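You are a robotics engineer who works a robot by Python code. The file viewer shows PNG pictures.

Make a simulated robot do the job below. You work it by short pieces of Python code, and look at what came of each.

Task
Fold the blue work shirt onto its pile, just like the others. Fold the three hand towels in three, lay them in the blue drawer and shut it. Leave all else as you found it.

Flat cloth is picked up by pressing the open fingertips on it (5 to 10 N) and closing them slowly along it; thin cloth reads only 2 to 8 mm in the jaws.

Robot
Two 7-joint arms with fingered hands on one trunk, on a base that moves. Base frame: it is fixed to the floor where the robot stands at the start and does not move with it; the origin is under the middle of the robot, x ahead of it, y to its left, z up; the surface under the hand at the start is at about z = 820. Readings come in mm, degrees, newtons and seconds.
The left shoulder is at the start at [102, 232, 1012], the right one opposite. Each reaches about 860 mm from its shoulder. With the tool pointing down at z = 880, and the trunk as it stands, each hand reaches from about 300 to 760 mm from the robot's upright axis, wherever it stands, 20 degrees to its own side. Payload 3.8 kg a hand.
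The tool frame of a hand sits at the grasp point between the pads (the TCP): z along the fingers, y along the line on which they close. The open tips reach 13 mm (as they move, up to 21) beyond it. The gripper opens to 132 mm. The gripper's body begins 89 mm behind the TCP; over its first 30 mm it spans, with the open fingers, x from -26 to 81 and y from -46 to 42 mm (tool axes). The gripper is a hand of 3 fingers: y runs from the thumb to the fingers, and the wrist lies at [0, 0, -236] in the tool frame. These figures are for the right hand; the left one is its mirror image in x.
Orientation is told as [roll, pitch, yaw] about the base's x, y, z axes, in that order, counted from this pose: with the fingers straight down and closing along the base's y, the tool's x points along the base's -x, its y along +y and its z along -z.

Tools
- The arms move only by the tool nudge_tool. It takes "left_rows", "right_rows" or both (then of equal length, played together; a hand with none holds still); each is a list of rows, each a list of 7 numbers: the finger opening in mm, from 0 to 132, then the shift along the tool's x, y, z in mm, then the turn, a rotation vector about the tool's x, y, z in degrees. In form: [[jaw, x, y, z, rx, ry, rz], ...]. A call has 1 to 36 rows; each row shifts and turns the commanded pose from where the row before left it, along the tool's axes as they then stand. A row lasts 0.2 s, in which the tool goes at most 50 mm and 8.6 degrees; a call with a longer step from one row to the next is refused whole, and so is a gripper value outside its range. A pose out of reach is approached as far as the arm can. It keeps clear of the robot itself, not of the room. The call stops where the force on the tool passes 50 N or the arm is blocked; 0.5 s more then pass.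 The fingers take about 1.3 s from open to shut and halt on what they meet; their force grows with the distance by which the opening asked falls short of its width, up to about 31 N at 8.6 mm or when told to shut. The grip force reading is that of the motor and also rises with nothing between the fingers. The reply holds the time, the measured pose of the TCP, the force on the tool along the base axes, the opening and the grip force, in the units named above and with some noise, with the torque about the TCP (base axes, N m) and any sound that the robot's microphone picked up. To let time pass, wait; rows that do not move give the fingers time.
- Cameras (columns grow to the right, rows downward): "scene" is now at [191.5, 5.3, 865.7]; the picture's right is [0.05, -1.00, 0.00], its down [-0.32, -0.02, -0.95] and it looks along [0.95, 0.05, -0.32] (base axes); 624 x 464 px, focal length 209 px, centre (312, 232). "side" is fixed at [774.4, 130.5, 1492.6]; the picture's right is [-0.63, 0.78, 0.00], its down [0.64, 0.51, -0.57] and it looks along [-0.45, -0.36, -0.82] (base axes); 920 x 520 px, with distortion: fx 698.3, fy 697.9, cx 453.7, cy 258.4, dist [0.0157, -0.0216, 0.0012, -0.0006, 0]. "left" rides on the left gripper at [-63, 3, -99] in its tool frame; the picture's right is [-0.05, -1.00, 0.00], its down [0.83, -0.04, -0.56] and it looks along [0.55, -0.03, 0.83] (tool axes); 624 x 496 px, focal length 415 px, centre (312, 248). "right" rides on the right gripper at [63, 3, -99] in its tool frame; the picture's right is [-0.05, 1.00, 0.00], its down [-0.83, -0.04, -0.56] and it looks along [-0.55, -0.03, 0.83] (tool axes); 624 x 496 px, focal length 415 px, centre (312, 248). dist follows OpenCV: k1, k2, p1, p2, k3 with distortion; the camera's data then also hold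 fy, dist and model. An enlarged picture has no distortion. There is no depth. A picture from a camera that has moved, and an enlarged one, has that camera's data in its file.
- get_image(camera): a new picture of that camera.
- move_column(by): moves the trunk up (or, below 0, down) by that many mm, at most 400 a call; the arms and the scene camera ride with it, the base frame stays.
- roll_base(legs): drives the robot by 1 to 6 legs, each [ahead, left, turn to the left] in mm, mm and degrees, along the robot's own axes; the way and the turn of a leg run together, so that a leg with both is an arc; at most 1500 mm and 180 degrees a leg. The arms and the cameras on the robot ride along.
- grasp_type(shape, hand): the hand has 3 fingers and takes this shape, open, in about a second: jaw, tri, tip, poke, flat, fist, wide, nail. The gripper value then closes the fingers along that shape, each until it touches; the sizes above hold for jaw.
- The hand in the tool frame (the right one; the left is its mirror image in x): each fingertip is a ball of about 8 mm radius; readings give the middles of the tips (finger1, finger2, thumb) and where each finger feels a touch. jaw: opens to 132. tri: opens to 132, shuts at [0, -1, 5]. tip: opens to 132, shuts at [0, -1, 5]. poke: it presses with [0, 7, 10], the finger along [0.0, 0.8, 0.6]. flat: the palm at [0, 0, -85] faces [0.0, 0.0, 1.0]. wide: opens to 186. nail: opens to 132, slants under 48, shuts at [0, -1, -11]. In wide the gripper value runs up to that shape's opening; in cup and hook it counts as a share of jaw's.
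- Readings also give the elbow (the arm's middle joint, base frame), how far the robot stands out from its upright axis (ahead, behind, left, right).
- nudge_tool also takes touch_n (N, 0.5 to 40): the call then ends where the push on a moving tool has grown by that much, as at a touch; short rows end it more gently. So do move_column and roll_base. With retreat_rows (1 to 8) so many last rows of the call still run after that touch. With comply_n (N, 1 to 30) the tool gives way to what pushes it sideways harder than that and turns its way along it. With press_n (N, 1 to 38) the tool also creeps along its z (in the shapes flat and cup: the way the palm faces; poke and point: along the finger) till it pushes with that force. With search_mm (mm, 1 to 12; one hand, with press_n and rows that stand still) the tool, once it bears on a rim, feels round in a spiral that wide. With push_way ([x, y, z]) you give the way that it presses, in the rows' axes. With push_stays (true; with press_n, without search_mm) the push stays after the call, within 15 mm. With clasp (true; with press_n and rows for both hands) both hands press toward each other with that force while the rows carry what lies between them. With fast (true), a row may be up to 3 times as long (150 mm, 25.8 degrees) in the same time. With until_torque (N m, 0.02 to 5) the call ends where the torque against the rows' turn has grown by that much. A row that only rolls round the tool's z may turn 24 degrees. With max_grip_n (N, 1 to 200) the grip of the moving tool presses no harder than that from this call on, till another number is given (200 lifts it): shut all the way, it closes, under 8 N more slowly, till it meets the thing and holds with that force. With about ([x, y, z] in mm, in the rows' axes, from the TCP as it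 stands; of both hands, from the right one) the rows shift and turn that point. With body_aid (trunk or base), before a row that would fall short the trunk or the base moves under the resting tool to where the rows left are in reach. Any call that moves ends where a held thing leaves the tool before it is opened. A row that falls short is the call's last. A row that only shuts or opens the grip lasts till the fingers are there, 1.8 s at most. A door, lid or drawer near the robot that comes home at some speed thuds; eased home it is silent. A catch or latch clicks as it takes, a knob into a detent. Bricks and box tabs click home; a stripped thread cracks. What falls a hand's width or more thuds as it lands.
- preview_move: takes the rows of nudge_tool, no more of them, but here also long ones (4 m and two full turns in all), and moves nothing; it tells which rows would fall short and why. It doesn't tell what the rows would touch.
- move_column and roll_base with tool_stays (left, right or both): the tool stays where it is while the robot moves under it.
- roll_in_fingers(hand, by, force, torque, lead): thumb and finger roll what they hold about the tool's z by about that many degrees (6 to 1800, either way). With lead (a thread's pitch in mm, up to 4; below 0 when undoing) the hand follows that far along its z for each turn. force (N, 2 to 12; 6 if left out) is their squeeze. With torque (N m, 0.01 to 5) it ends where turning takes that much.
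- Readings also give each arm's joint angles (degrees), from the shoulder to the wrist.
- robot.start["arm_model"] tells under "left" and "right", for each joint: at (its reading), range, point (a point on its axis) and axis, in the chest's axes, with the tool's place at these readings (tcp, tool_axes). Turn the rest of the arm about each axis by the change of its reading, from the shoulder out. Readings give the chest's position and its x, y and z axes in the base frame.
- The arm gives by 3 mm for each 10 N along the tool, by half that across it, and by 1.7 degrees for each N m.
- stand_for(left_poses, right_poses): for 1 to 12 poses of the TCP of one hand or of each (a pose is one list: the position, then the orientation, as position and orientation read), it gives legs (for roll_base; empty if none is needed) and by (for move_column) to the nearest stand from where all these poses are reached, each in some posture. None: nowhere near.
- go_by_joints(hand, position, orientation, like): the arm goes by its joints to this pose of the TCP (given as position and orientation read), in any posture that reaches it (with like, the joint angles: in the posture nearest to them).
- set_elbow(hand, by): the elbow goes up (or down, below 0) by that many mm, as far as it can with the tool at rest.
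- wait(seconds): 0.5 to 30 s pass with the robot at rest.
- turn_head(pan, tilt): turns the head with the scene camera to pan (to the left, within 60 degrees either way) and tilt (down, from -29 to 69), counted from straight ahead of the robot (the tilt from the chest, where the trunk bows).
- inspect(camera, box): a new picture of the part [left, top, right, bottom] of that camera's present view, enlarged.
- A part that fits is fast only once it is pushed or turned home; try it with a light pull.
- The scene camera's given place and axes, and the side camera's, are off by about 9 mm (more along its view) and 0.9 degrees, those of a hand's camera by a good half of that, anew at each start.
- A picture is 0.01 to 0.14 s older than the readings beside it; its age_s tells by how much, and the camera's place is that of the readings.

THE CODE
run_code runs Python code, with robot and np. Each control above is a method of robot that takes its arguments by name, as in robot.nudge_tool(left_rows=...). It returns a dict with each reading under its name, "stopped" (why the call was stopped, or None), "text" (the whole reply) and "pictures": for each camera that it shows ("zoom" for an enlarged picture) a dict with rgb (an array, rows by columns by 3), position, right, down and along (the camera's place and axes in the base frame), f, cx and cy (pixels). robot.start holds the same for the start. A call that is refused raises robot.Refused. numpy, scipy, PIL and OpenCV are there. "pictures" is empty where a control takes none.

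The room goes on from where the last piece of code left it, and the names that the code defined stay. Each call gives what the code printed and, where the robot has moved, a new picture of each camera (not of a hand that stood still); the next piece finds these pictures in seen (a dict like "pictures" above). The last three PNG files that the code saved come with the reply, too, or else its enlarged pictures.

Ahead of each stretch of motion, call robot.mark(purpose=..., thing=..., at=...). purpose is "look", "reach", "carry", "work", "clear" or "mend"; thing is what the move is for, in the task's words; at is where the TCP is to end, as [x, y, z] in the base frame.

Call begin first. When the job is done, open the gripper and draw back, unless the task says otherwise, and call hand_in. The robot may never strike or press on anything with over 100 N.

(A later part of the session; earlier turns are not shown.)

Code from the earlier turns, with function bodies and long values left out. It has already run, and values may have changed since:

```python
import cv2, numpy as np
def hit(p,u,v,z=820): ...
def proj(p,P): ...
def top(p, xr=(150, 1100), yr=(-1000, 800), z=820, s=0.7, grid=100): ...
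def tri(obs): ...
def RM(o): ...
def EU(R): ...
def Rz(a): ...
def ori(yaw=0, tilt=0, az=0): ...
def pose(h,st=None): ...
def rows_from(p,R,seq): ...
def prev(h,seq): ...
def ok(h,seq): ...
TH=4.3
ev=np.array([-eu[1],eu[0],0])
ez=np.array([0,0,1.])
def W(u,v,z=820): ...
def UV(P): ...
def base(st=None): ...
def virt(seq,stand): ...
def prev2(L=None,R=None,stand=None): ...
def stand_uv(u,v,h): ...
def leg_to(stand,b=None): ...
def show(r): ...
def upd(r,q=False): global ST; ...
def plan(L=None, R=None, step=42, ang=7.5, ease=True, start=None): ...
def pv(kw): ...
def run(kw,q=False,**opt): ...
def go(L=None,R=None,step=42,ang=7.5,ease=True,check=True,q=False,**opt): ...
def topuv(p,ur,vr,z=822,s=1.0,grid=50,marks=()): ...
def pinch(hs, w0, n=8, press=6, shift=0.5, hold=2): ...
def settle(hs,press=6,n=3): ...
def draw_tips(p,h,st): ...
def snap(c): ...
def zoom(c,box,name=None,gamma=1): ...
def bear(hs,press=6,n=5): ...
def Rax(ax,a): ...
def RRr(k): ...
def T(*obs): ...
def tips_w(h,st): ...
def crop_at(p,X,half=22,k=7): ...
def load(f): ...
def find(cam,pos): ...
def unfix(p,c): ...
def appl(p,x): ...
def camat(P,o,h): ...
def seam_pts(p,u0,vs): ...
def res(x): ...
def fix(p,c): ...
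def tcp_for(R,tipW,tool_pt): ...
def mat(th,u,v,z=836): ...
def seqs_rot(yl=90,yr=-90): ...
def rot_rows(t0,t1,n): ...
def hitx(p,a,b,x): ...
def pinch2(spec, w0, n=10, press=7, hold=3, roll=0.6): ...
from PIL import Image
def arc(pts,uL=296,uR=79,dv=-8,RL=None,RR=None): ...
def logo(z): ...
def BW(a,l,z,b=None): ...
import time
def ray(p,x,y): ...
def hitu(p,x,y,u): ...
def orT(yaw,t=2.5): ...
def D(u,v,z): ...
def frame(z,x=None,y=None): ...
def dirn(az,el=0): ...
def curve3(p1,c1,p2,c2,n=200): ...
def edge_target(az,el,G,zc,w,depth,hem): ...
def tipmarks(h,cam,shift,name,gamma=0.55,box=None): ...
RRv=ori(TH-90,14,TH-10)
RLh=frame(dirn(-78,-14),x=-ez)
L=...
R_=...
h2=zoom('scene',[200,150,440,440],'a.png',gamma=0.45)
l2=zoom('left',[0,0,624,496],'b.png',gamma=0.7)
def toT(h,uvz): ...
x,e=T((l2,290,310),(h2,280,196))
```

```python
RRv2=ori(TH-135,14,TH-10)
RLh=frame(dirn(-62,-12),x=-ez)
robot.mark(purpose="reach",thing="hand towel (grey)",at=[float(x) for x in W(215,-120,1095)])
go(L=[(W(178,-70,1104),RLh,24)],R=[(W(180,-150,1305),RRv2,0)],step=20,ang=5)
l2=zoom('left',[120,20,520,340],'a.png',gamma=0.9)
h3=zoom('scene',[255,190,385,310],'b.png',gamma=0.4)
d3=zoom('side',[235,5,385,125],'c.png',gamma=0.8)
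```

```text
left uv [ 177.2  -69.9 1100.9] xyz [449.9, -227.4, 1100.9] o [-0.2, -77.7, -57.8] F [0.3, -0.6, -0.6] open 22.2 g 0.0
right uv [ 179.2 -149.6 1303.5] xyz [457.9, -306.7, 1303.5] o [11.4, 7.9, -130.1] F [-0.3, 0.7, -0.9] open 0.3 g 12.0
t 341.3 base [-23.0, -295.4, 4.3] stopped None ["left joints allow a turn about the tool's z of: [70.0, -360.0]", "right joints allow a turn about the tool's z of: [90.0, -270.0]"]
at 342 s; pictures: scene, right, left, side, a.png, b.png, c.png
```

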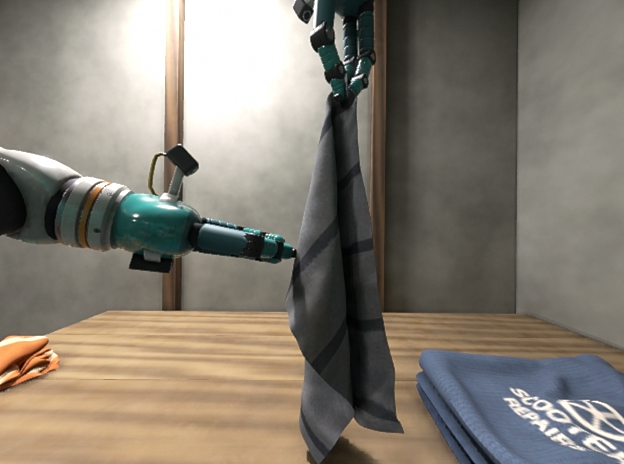

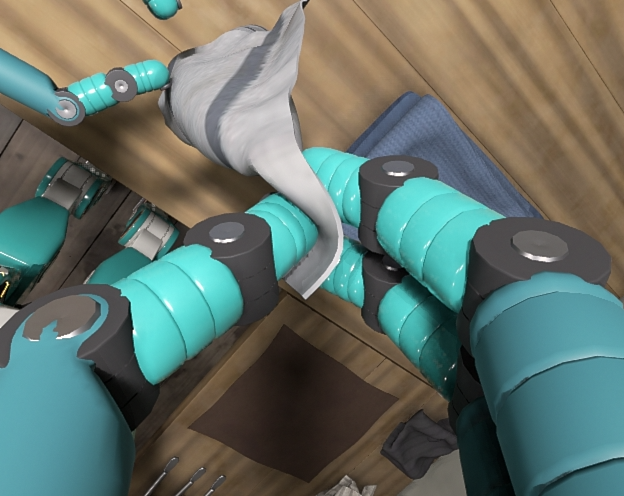

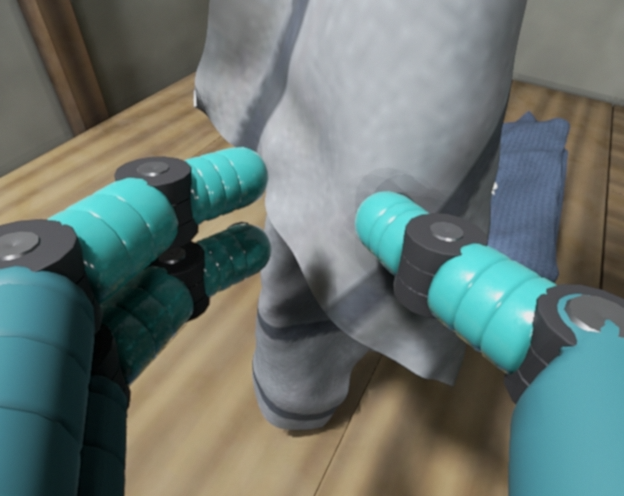

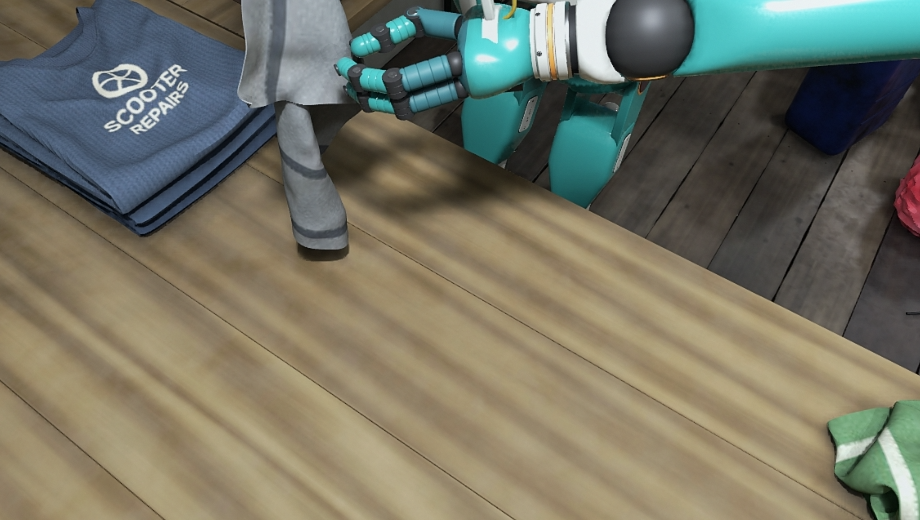

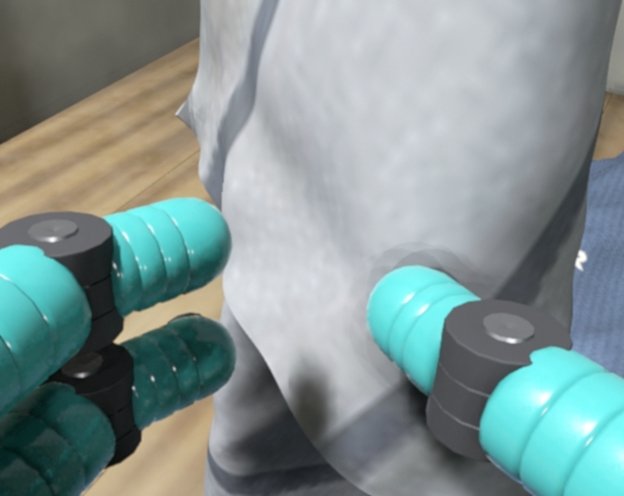

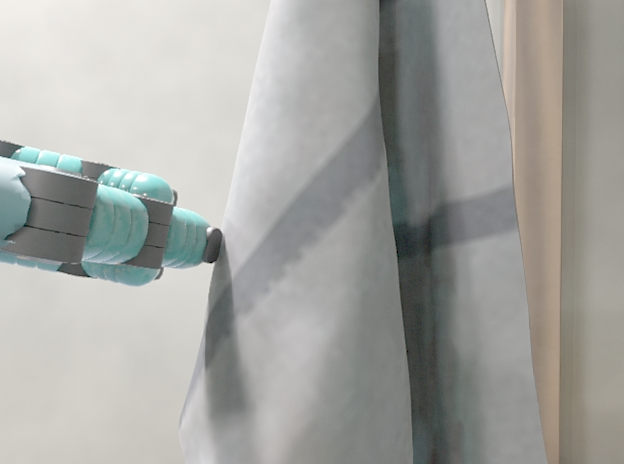

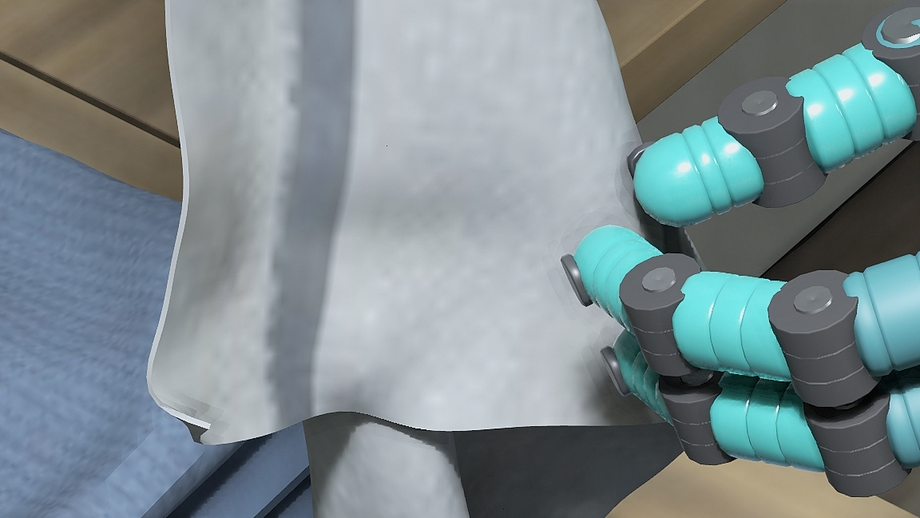

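```python
RRv2=ori(TH+12,14,TH+10)
go(L=[(W(150,-35,1100),RLh,24),(W(146,-25,1098),RLh,24)],R=[(W(190,-152,1312),ori(TH-62,14,TH),0),(W(200,-155,1315),RRv2,0)],step=20,ang=6.5)
l2=zoom('left',[120,0,520,320],'a.png',gamma=0.9)
h3=zoom('scene',[235,170,395,310],'b.png',gamma=0.4)
d3=zoom('side',[235,0,435,125],'c.png',gamma=0.8)
```

```text
left uv [ 147.   -24.8 1100.6] xyz [416.4, -184.7, 1100.6] o [0.1, -78.4, -57.7] F [0.0, -0.6, 0.7] open 22.2 g 0.1
right uv [ 201.9 -156.7 1315.8] xyz [481.1, -312.1, 1315.8] o [-0.4, -13.9, 16.1] F [-0.4, 0.2, -1.1] open 0.3 g 12.4
t 347.8 base [-23.0, -295.4, 4.3] stopped None ["left joints allow a turn about the tool's z of: [150.0, -360.0]", "right joints allow a turn about the tool's z of: [240.0, -120.0]"]
at 348 s; pictures: scene, right, left, side, a.png, b.png, c.png
```

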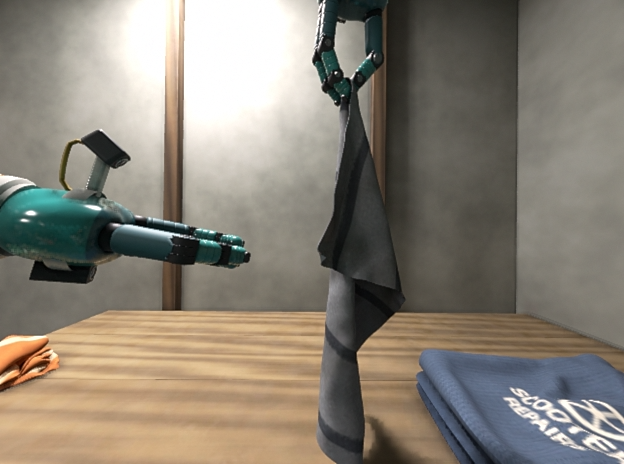

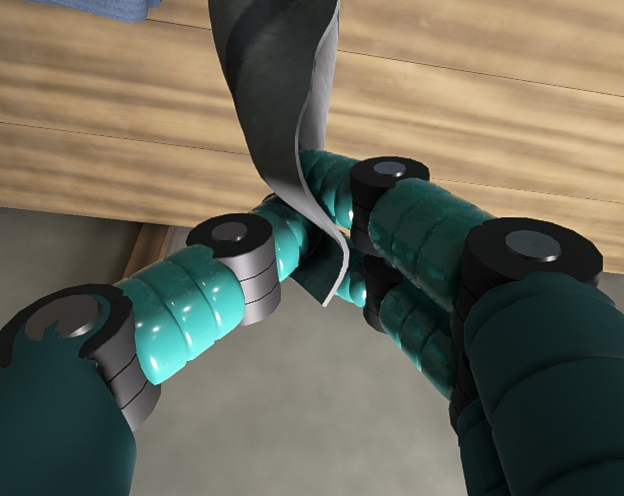

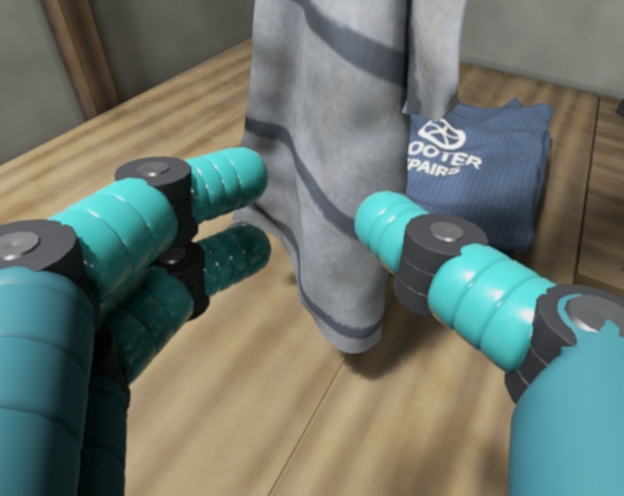

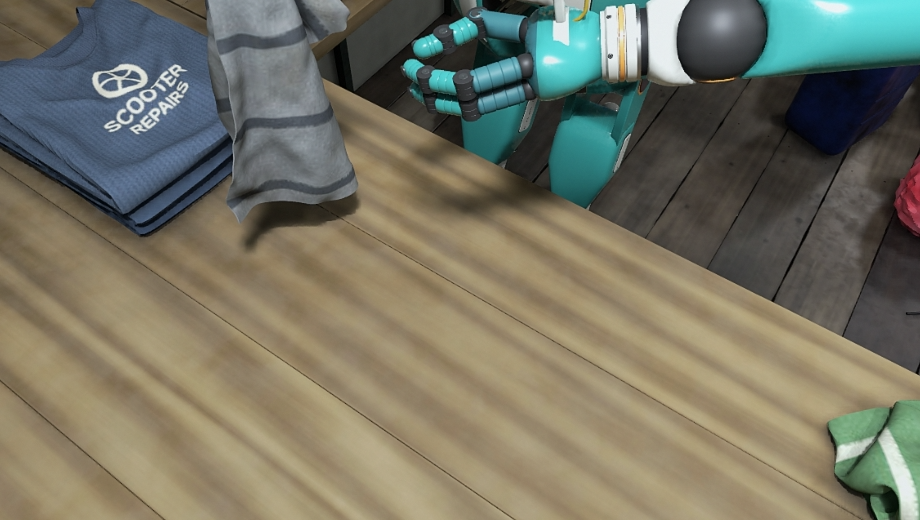

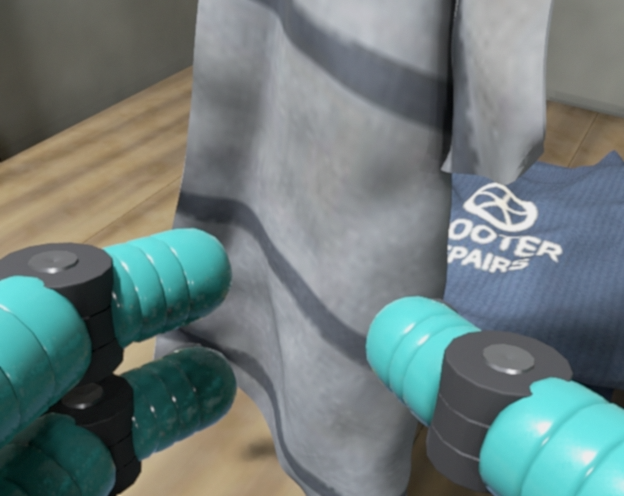

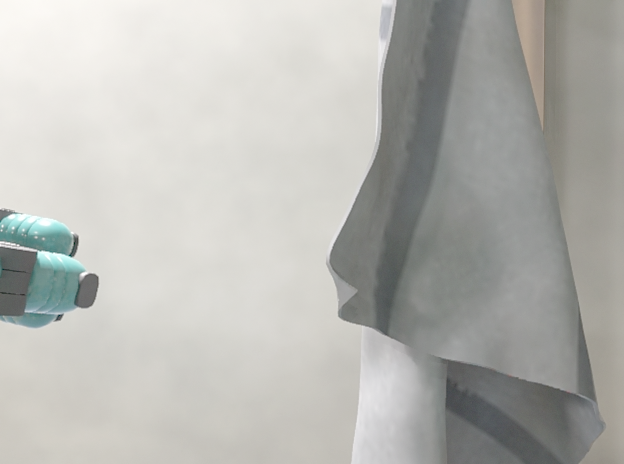

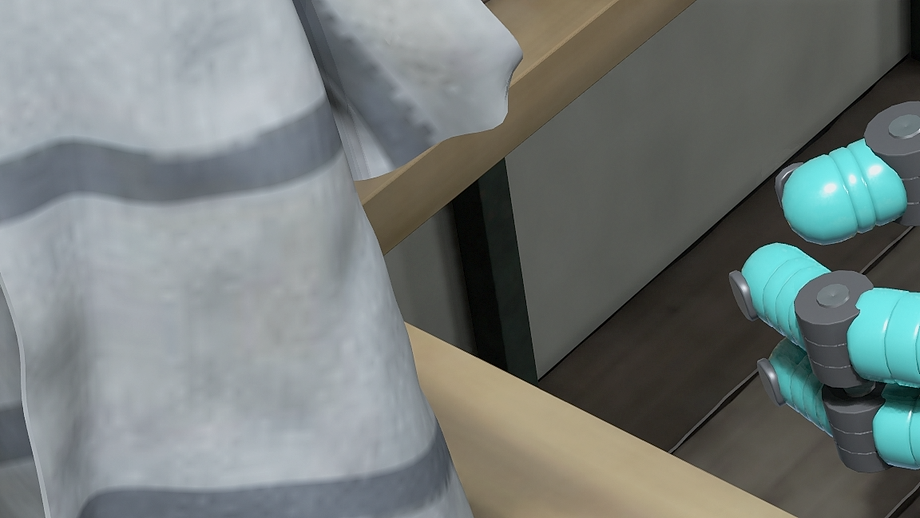

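```python
l2=zoom('left',[350,0,520,136],'a.png',gamma=0.8)
h3=zoom('scene',[295,215,375,290],'b.png',gamma=0.4)
d3=zoom('side',[290,0,380,55],'c.png',gamma=0.8)
```

```text
at 349 s; pictures: a.png, b.png, c.png
```

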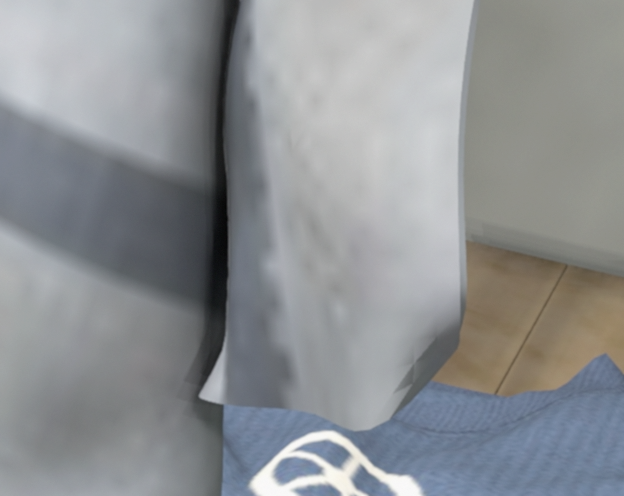

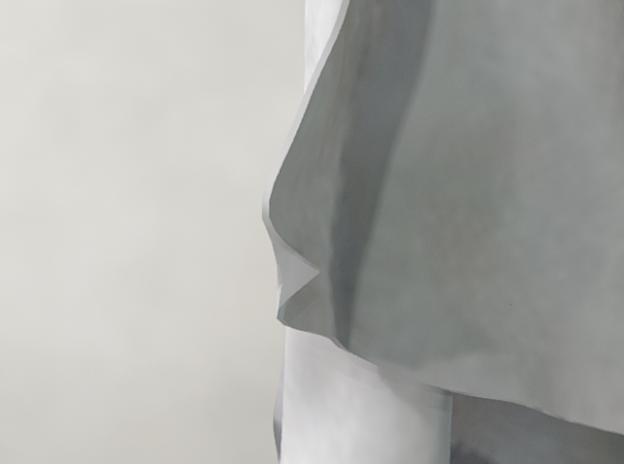

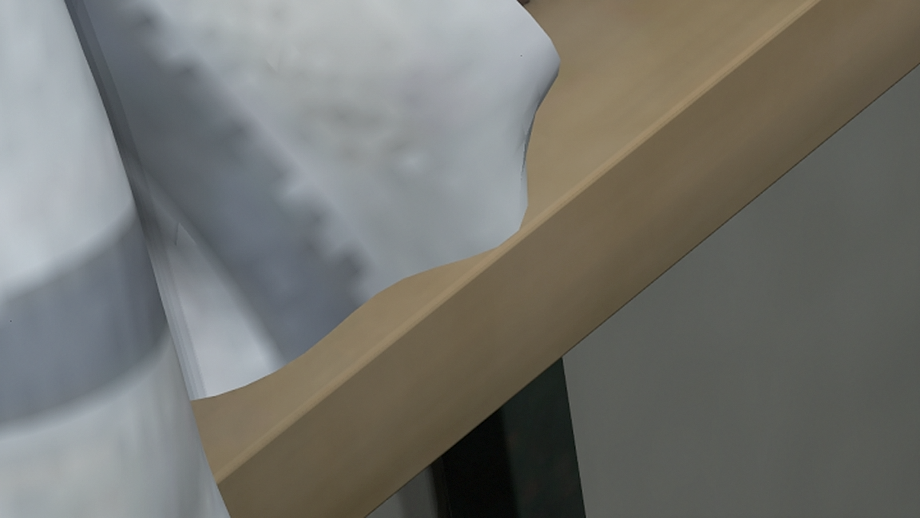

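```python
print(curve3(l2,[(476,5),(464,130),(464,220),(464,300)],h3,[(348,0),(320,70),(295,130),(270,190),(264,210),(275,240)]))
print('bottom1',T((l2,365,430),(h3,279,320)))
print('stripe in',T((l2,292,410),(h3,333,340)),T((d3,365,303),(h3,333,340)))
print('stripe out',T((l2,225,405),(h3,351,352)),T((d3,285,367),(h3,351,352)))
print('main edge',curve3(l2,[(222,330),(222,450)],h3,[(452,380),(450,464)]))
```

```text
[[ 136.1 -139.6 1133.5    0. ]
 [ 133.  -134.8 1123.1    0. ]
 [ 129.7 -131.3 1115.6    0. ]
 [ 126.7 -128.  1108.7    0. ]]
bottom1 (array([ 133.1, -130.6, 1088.2]), array([1.9, 1.9]))
stripe in (array([ 144.2, -141.3, 1082.7]), array([2.1, 2.1])) (array([ 143.7, -140.8, 1081.2]), array([0.5, 0.5]))
stripe out (array([ 154. , -145.9, 1078.6]), array([2.2, 2.2])) (array([ 152.2, -145. , 1077.2]), array([0.3, 0.3]))
main edge [[ 161.8 -167.6 1074.8    5.8]
 [ 157.2 -164.4 1064.9    0. ]]
at 349 s; pictures: none, as the robot has not moved
```

```python
pts=np.array([[136.1,-139.6,1133.5],[133,-134.8,1123.1],[129.7,-131.3,1115.6],[126.7,-128,1108.7],[133.1,-130.6,1088.2],[144,-141,1082],[153,-145,1078]])
Rl=frame(dirn(-52,-27),x=-D(10,-12,25))
c=W(135.5,-143.5,1106)
print(np.round([(Rl.T@(W(*q)-c)) for q in pts],1))
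print(np.round([UV(c+Rl@np.array(t)) for t in ([12,20,5],[-12,20,5],[0,-21,4])]))
print(pv(plan(L=[(c-70*Rl[:,2],Rl,24),(c-35*Rl[:,2],Rl,24),(c,Rl,24)],step=20)))
```

```text
[[-23.3   2.5 -14.9]
 [-11.5   3.2 -15.2]
 [ -2.6   2.9 -16.1]
 [  5.6   2.7 -16.9]
 [ 21.    6.4  -2.3]
 [ 19.8   8.6  13.8]
 [ 19.3  13.2  23.4]]
[[ 150. -130. 1093.]
 [ 157. -139. 1114.]
 [ 121. -159. 1104.]]
every row is in reach
at 349 s; pictures: scene, side
```

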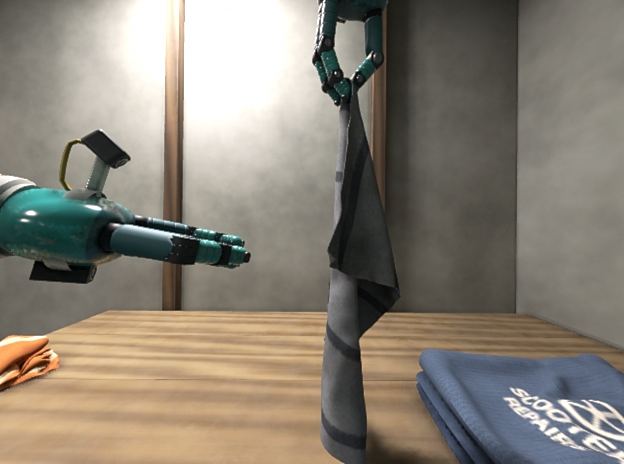

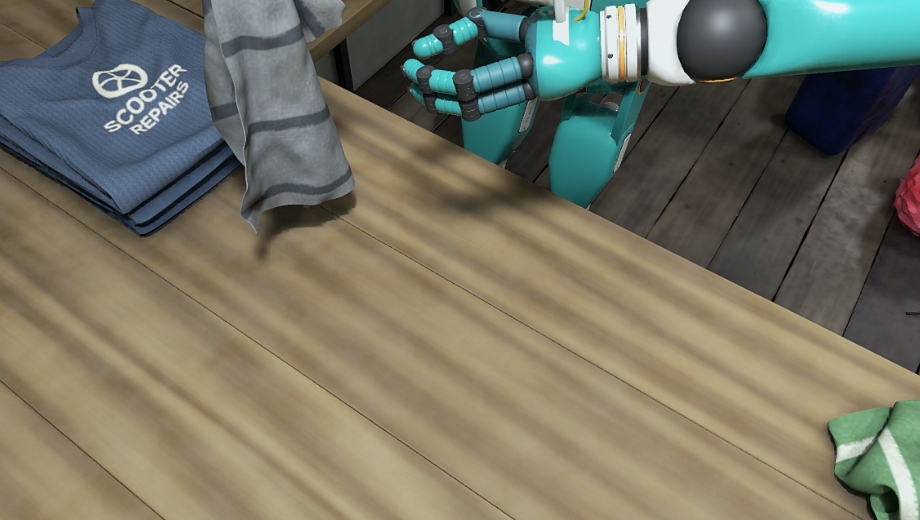

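```python
go(L=[(c-75*Rl[:,2],Rl,24),(c-48*Rl[:,2],Rl,24)],step=20,q=True)
ims=[]
for i in range(4):
    p=snap('left'); ims.append(p['rgb'][0:300,200:440]); time.sleep(0.25)
Image.fromarray(np.hstack(ims)).save('c.png')
l2=tipmarks('left','left',32*Rl[:,2],'a.png',0.8,[160,0,500,272])
h3=zoom('scene',[295,215,375,290],'b.png',gamma=0.4)
```

```text
at 353 s; pictures: scene, left, side, x.png, a.png, b.png
```

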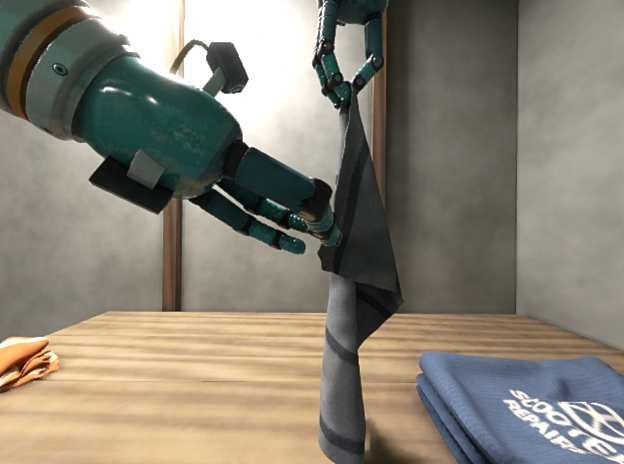

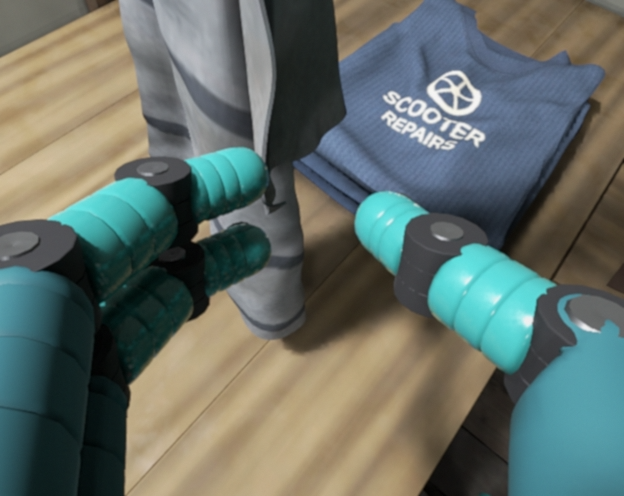

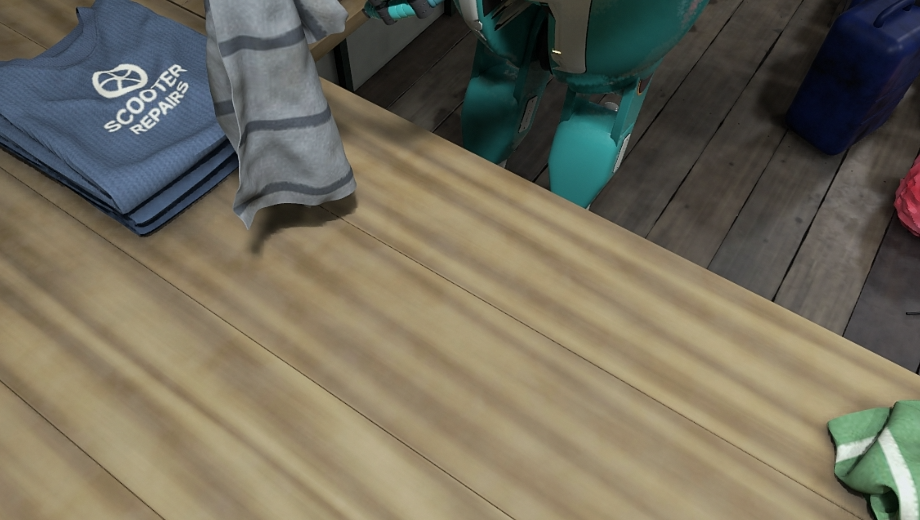

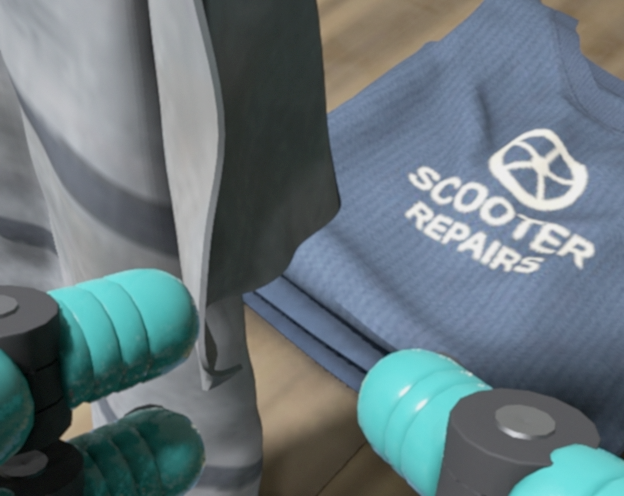

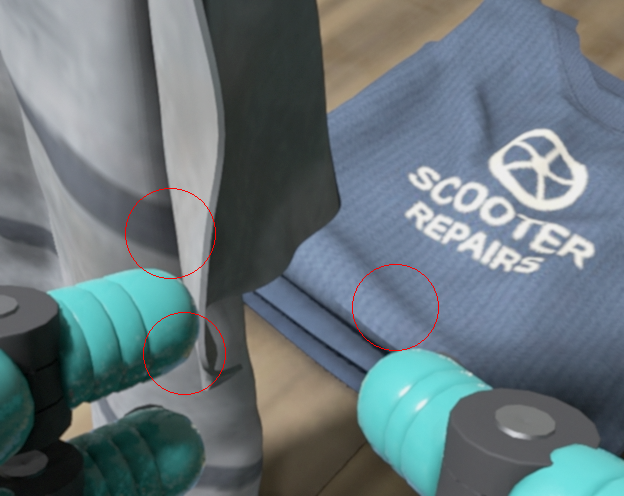

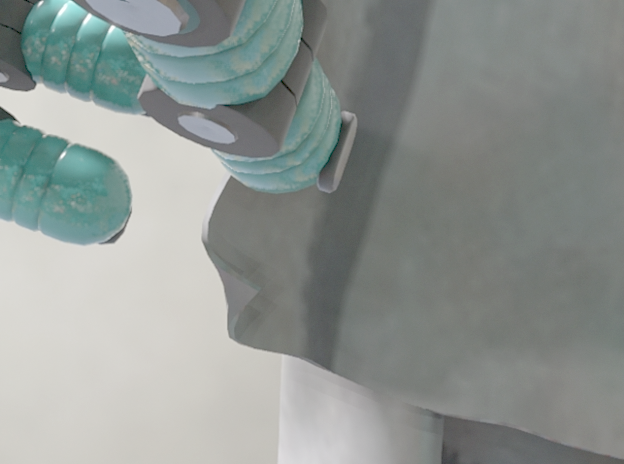

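```python
c2=c+10*Rl[:,1]-3*Rl[:,0]
go(L=[(c2-36*Rl[:,2],Rl,26),(c2-3*Rl[:,2],Rl,26)],step=14,q=True)
l2=zoom('left',[140,60,480,332],'a.png',gamma=0.8)
h3=zoom('scene',[285,205,385,290],'b.png',gamma=0.4)
d3=zoom('side',[280,0,400,70],'c.png',gamma=0.8)
```

```text
at 355 s; pictures: scene, left, side, a.png, b.png, c.png
```

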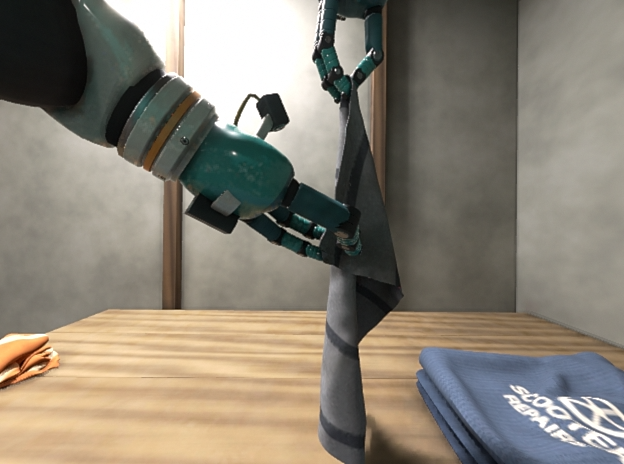

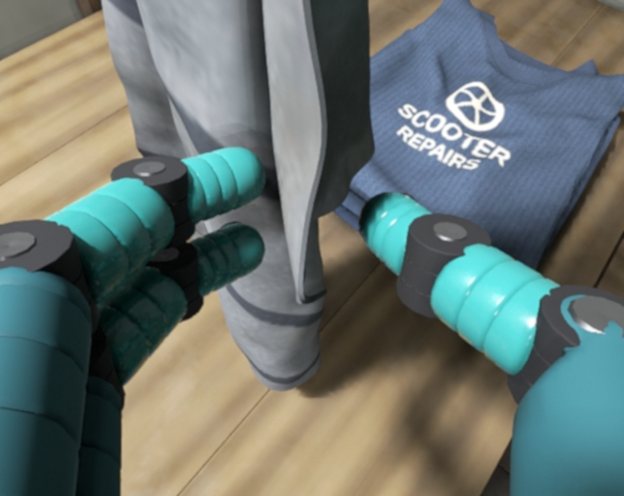

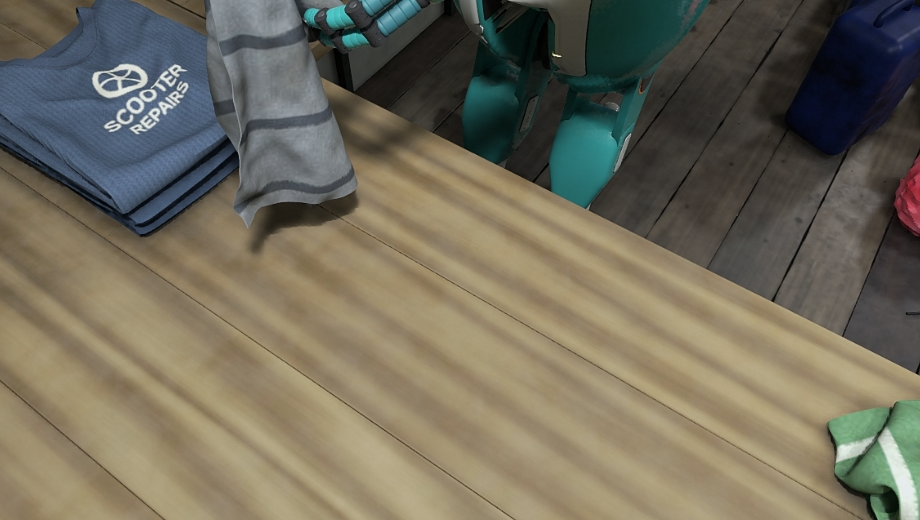

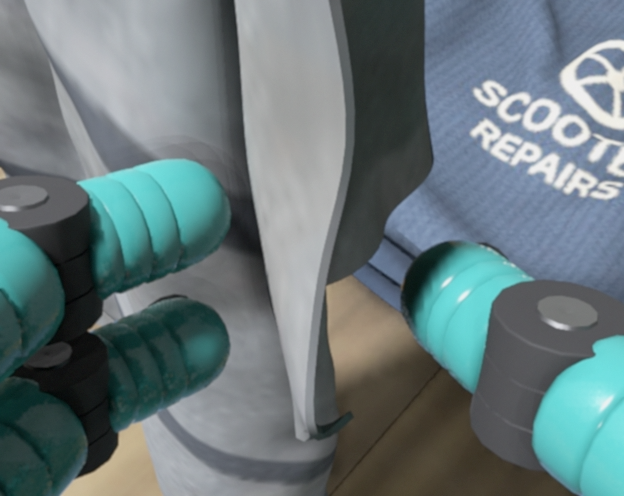

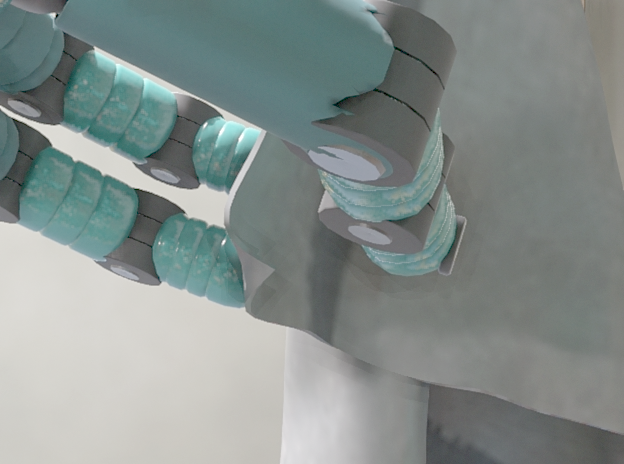

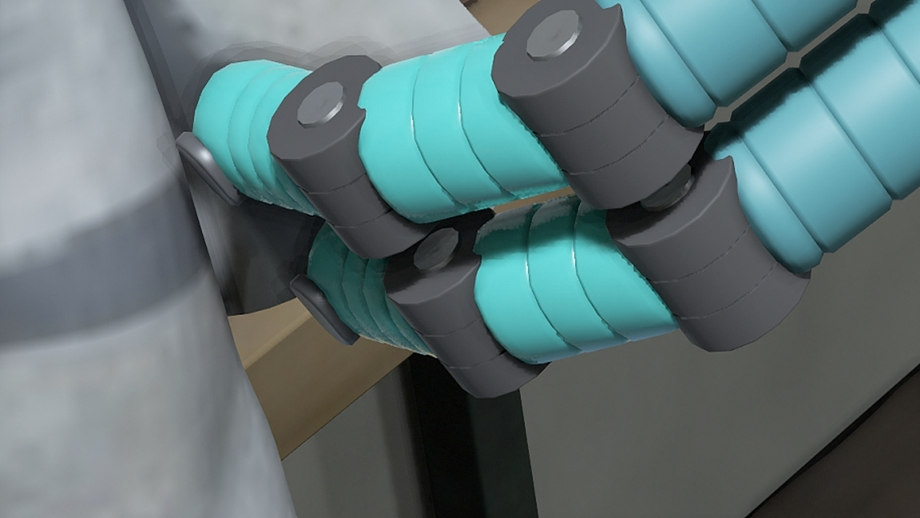

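```python
rows=[[18,0,0,-1,0,0,0],[10,0,0,0,0,0,0],[0,0,0,0,0,0,0],[0,0,0,0,0,0,0],[0,0,0,0,0,0,0]]
r=run({'left_rows':rows},max_grip_n=12); print(r['left_fingertips'])
Wg=np.linalg.norm(pose('left')[0]-pose('right')[0]); print('grip distance',Wg)
l2=zoom('left',[140,60,480,332],'a.png',gamma=0.8)
d3=zoom('side',[280,0,400,70],'c.png',gamma=0.8)
```

```text
left uv [ 144.  -134.6 1107. ] xyz [421.7, -294.4, 1107.0] o [-1.9, -62.8, -45.6] F [0.5, -0.3, 0.5] open 0.0 g 11.8
right uv [ 202.  -155.4 1312.9] xyz [481.1, -310.8, 1312.9] o [-0.4, -14.0, 16.1] F [-0.4, 0.5, -0.3] open 0.3 g 12.1
t 356.6 base [-23.0, -295.4, 4.3] stopped None ["left joints allow a turn about the tool's z of: [70.0, -360.0]"]
[[-12.3, 5.2, 7.0], [12.3, 3.8, 7.1], [0.1, -7.9, 6.5]]
grip distance 214.92354454549655
at 357 s; pictures: scene, left, side, a.png, c.png
```

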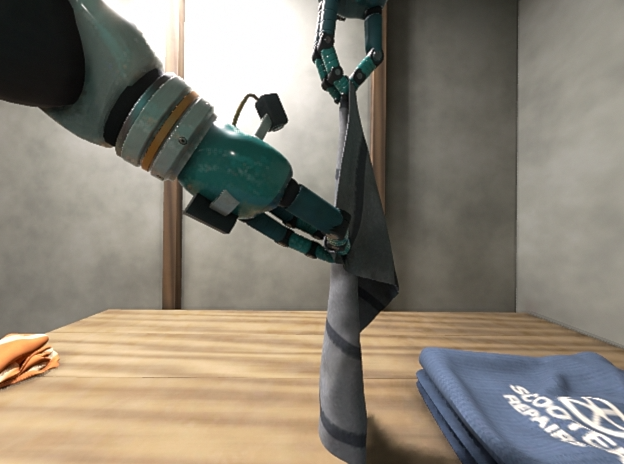

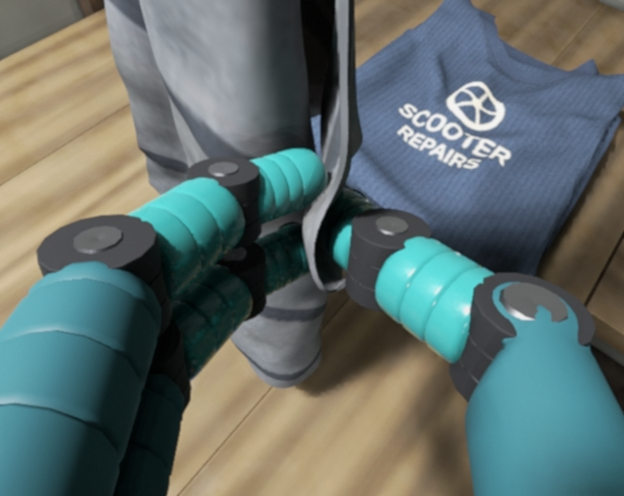

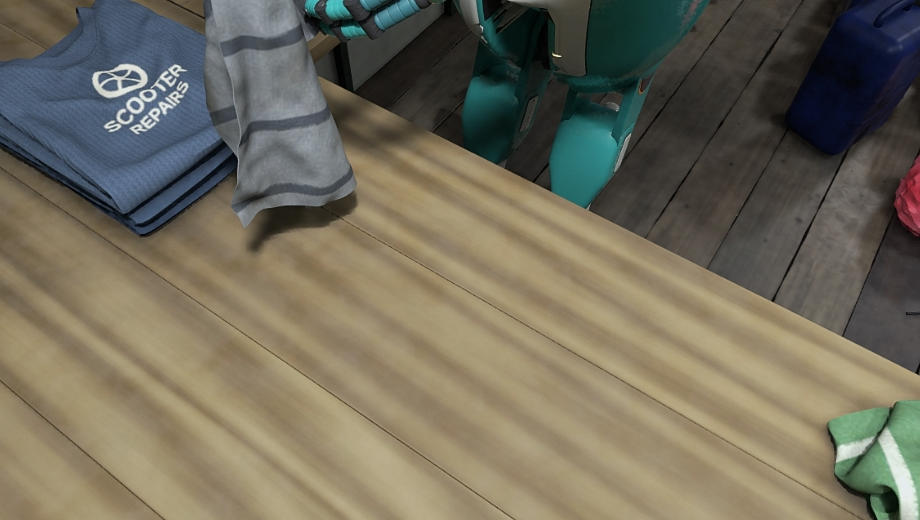

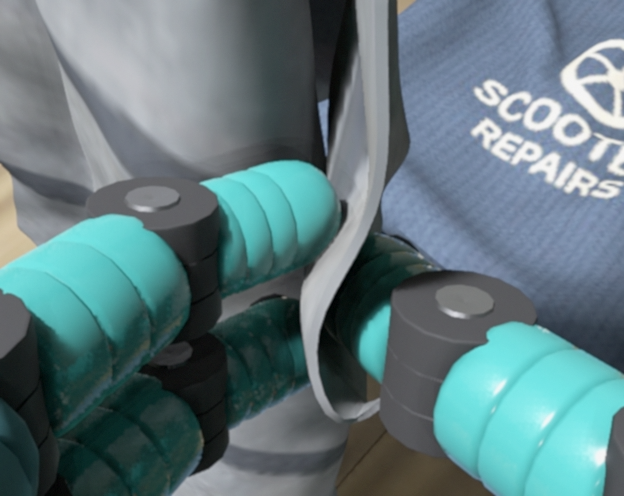

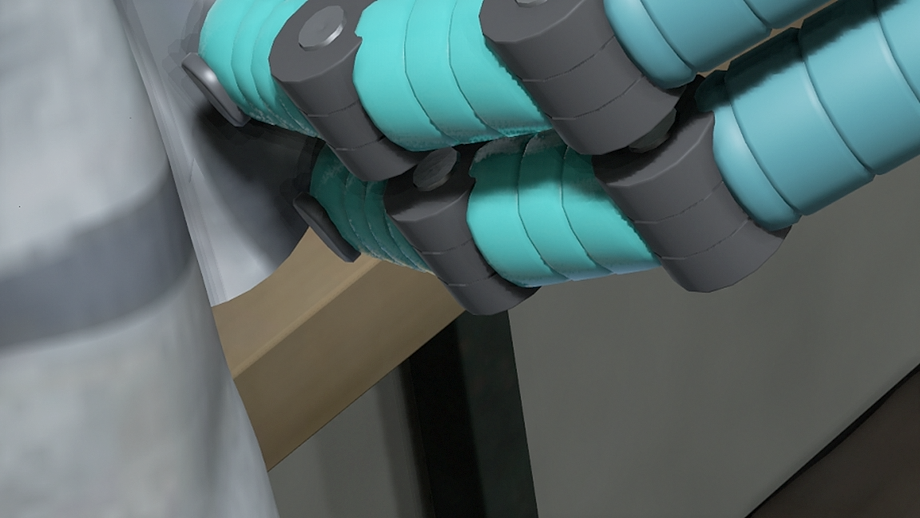

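```python
def hold(side,fwd=14,inw=10):
    # fingers down, closing along u (thumb near), leaning forward by fwd and inward by inw
    z=D(np.tan(np.radians(fwd)),-side*np.tan(np.radians(inw)),-1)
    return frame(z,x=ev)
vc=-130
L=[(W(146,-70,1145),frame(dirn(-62,-42),x=D(-0.2,0.8,-1)),0),(W(150,-36,1220),frame(dirn(-60,-60),x=D(0,1,-0.4)),0),(W(152,vc+104,1285),hold(1),0)]
R_=[(W(188,-185,1305),ori(TH-25,14,TH+5),0),(W(168,-222,1295),ori(TH-60,16,TH+20),0),(W(152,vc-104,1285),hold(-1),0)]
for a,b in zip(L,R_): print(np.linalg.norm(a[0]-b[0]))
robot.mark(purpose="work",thing="hand towel (grey)",at=[float(x) for x in L[-1][0]])
go(L=L,R=R_,step=26,ang=6)
h3=zoom('scene',[150,40,520,464],'a.png',gamma=0.5)
```

```text
201.4671189052943
201.35789033459804
208.0
left uv [ 149.5  -27.1 1285.9] xyz [419.1, -186.8, 1285.9] o [13.9, -9.6, -88.1] F [0.3, 0.2, -0.8] open 0.0 g 12.4
right uv [ 150.7 -232.9 1285.8] xyz [435.7, -391.9, 1285.8] o [13.9, 9.4, -83.2] F [0.2, -0.7, 0.0] open 0.3 g 12.0
t 360.9 base [-23.0, -295.4, 4.3] stopped None ["left joints allow a turn about the tool's z of: [50.0, -140.0]", "right joints allow a turn about the tool's z of: [140.0, -230.0]"]
at 361 s; pictures: scene, right, left, side, a.png
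```

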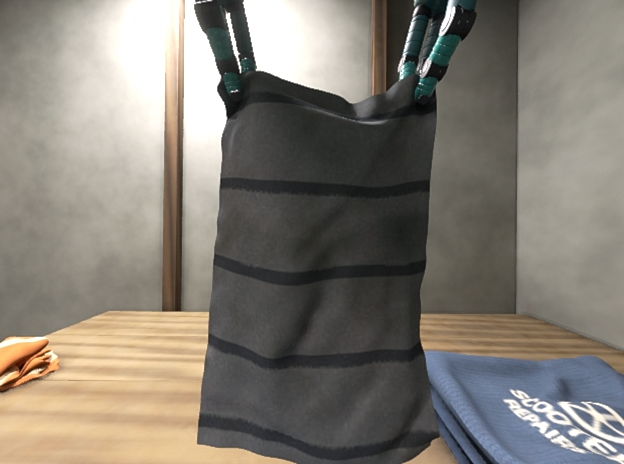

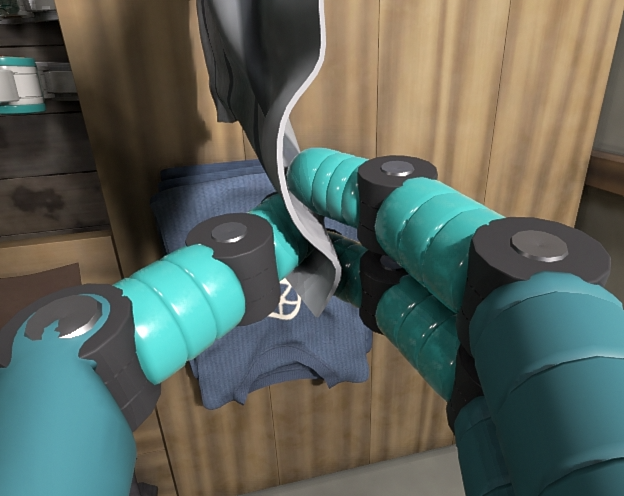

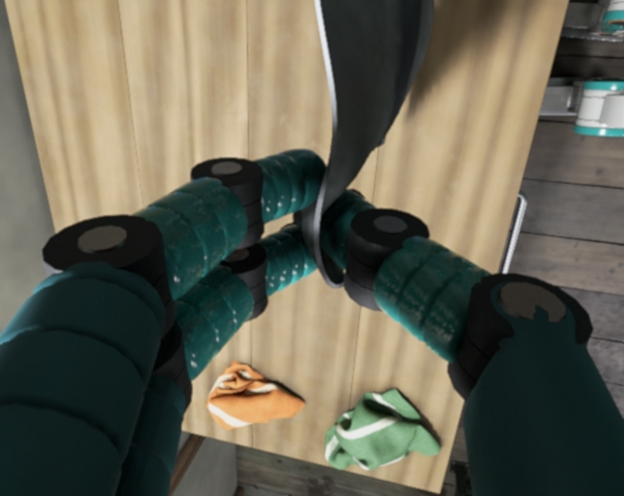

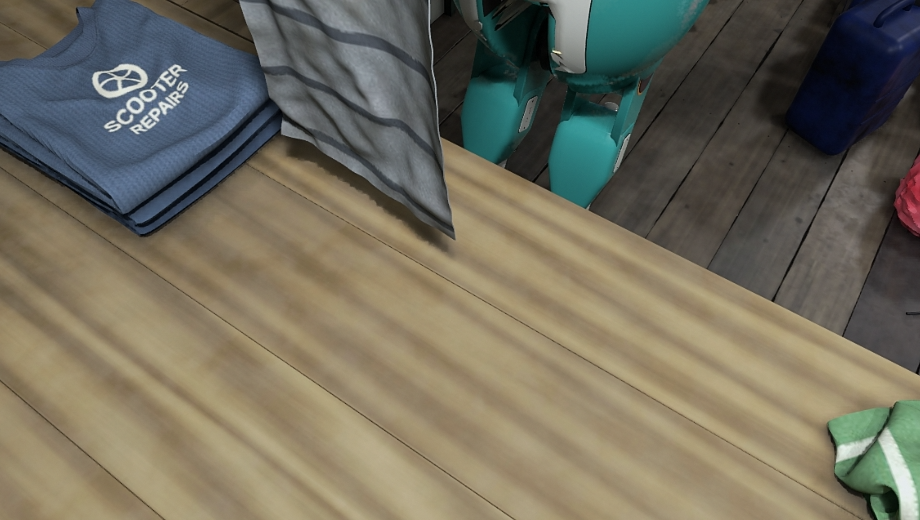

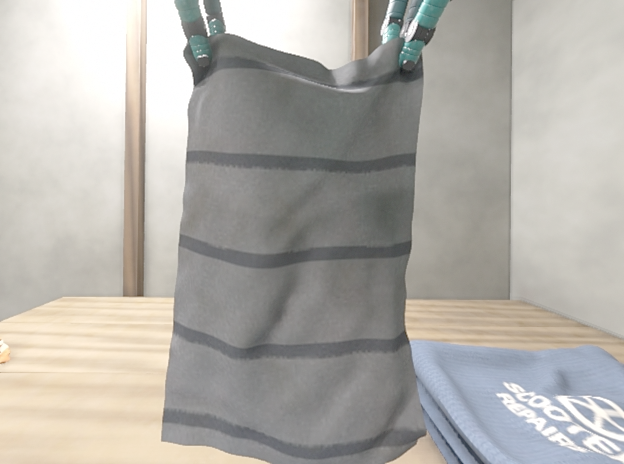

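```python
hs=snap('scene'); sd=snap('side')
a=T((hs,197,443),(sd,455,238)); b_=T((hs,438,436),(sd,281,134)); print(a,b_,np.linalg.norm(a[0]-b_[0]))
def two(u,z,fwd,vc,half=112,inw=3,jaw=0):
    return (W(u,vc+half,z),hold(1,fwd,inw),jaw),(W(u,vc-half,z),hold(-1,fwd,inw),jaw)
def both(keys,vc,**k):
    LR=[two(*q,vc=vc,**k) for q in keys]; return dict(L=[x[0] for x in LR],R=[x[1] for x in LR])
st=stand_uv(-400,-125,TH)
kk=both([(-22,1275,10),(-24,1205,8),(110,1085,14),(250,963,22),(200,900,25),(135,848,25)],vc)
print(prev2(kk['L'],kk['R'],st))
```

```text
(array([151.4,  18. , 887.3]), array([5.7, 5.7])) (array([ 145.3, -248.5,  893.2]), array([2.7, 2.7])) 266.63508771352656
every row is in reach
at 363 s; pictures: scene, side
```

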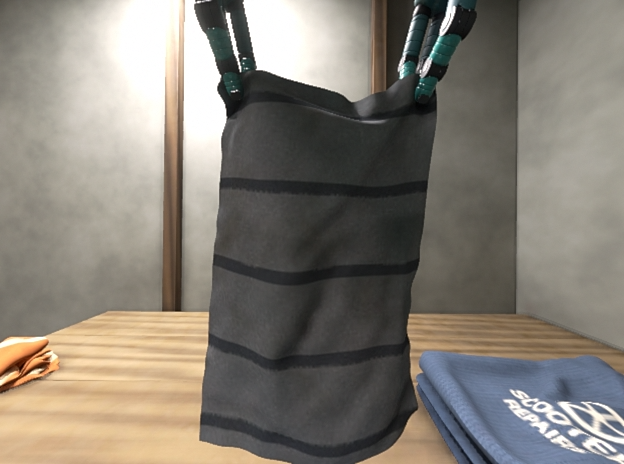

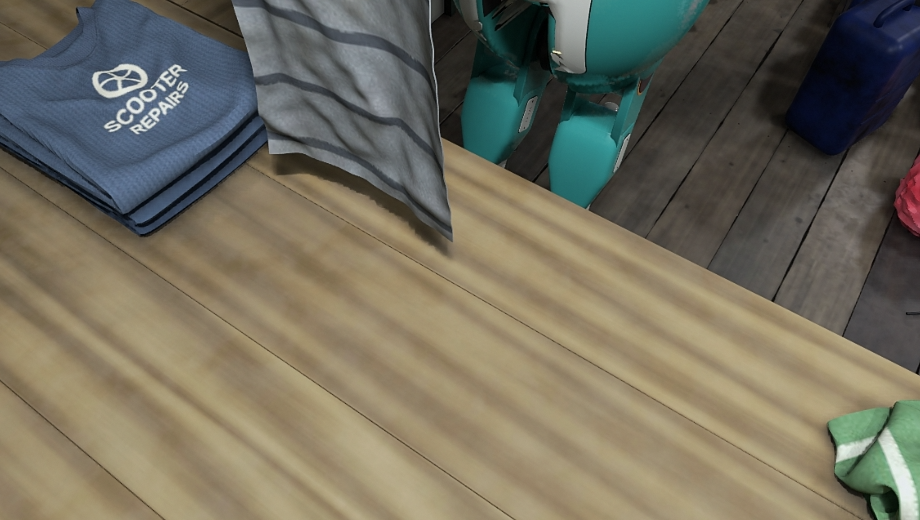

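```python
robot.mark(purpose="work",thing="hand towel (grey)",at=[float(x) for x in W(110,vc+112,1064)])
upd(robot.roll_base(legs=[leg_to(st)]),q=True)
upd(robot.turn_head(pan=0,tilt=32),q=True)
go(**both([(-15,1265,10),(-48,1215,8),(-35,1170,8),(30,1135,10),(110,1062,14)],vc),step=22)
h3=zoom('scene',[130,100,500,400],'a.png',gamma=0.6)
d3=zoom('side',[250,0,560,200],'b.png',gamma=0.9)
```

```text
left uv [ 109.1  -17.  1062.2] xyz [378.1, -179.8, 1062.2] o [14.0, -2.8, -86.1] F [0.2, -2.3, -1.0] open 0.0 g 12.3
right uv [ 108.4 -241.2 1063.9] xyz [394.2, -403.4, 1063.9] o [13.6, 3.0, -84.8] F [-0.9, 3.3, 0.3] open 0.3 g 12.4
t 370.4 base [-116.7, -332.8, 4.3] stopped None ["left joints allow a turn about the tool's z of: [50.0, -310.0]", "right joints allow a turn about the tool's z of: [130.0, -230.0]"]
at 371 s; pictures: scene, right, left, side, a.png, b.png
```

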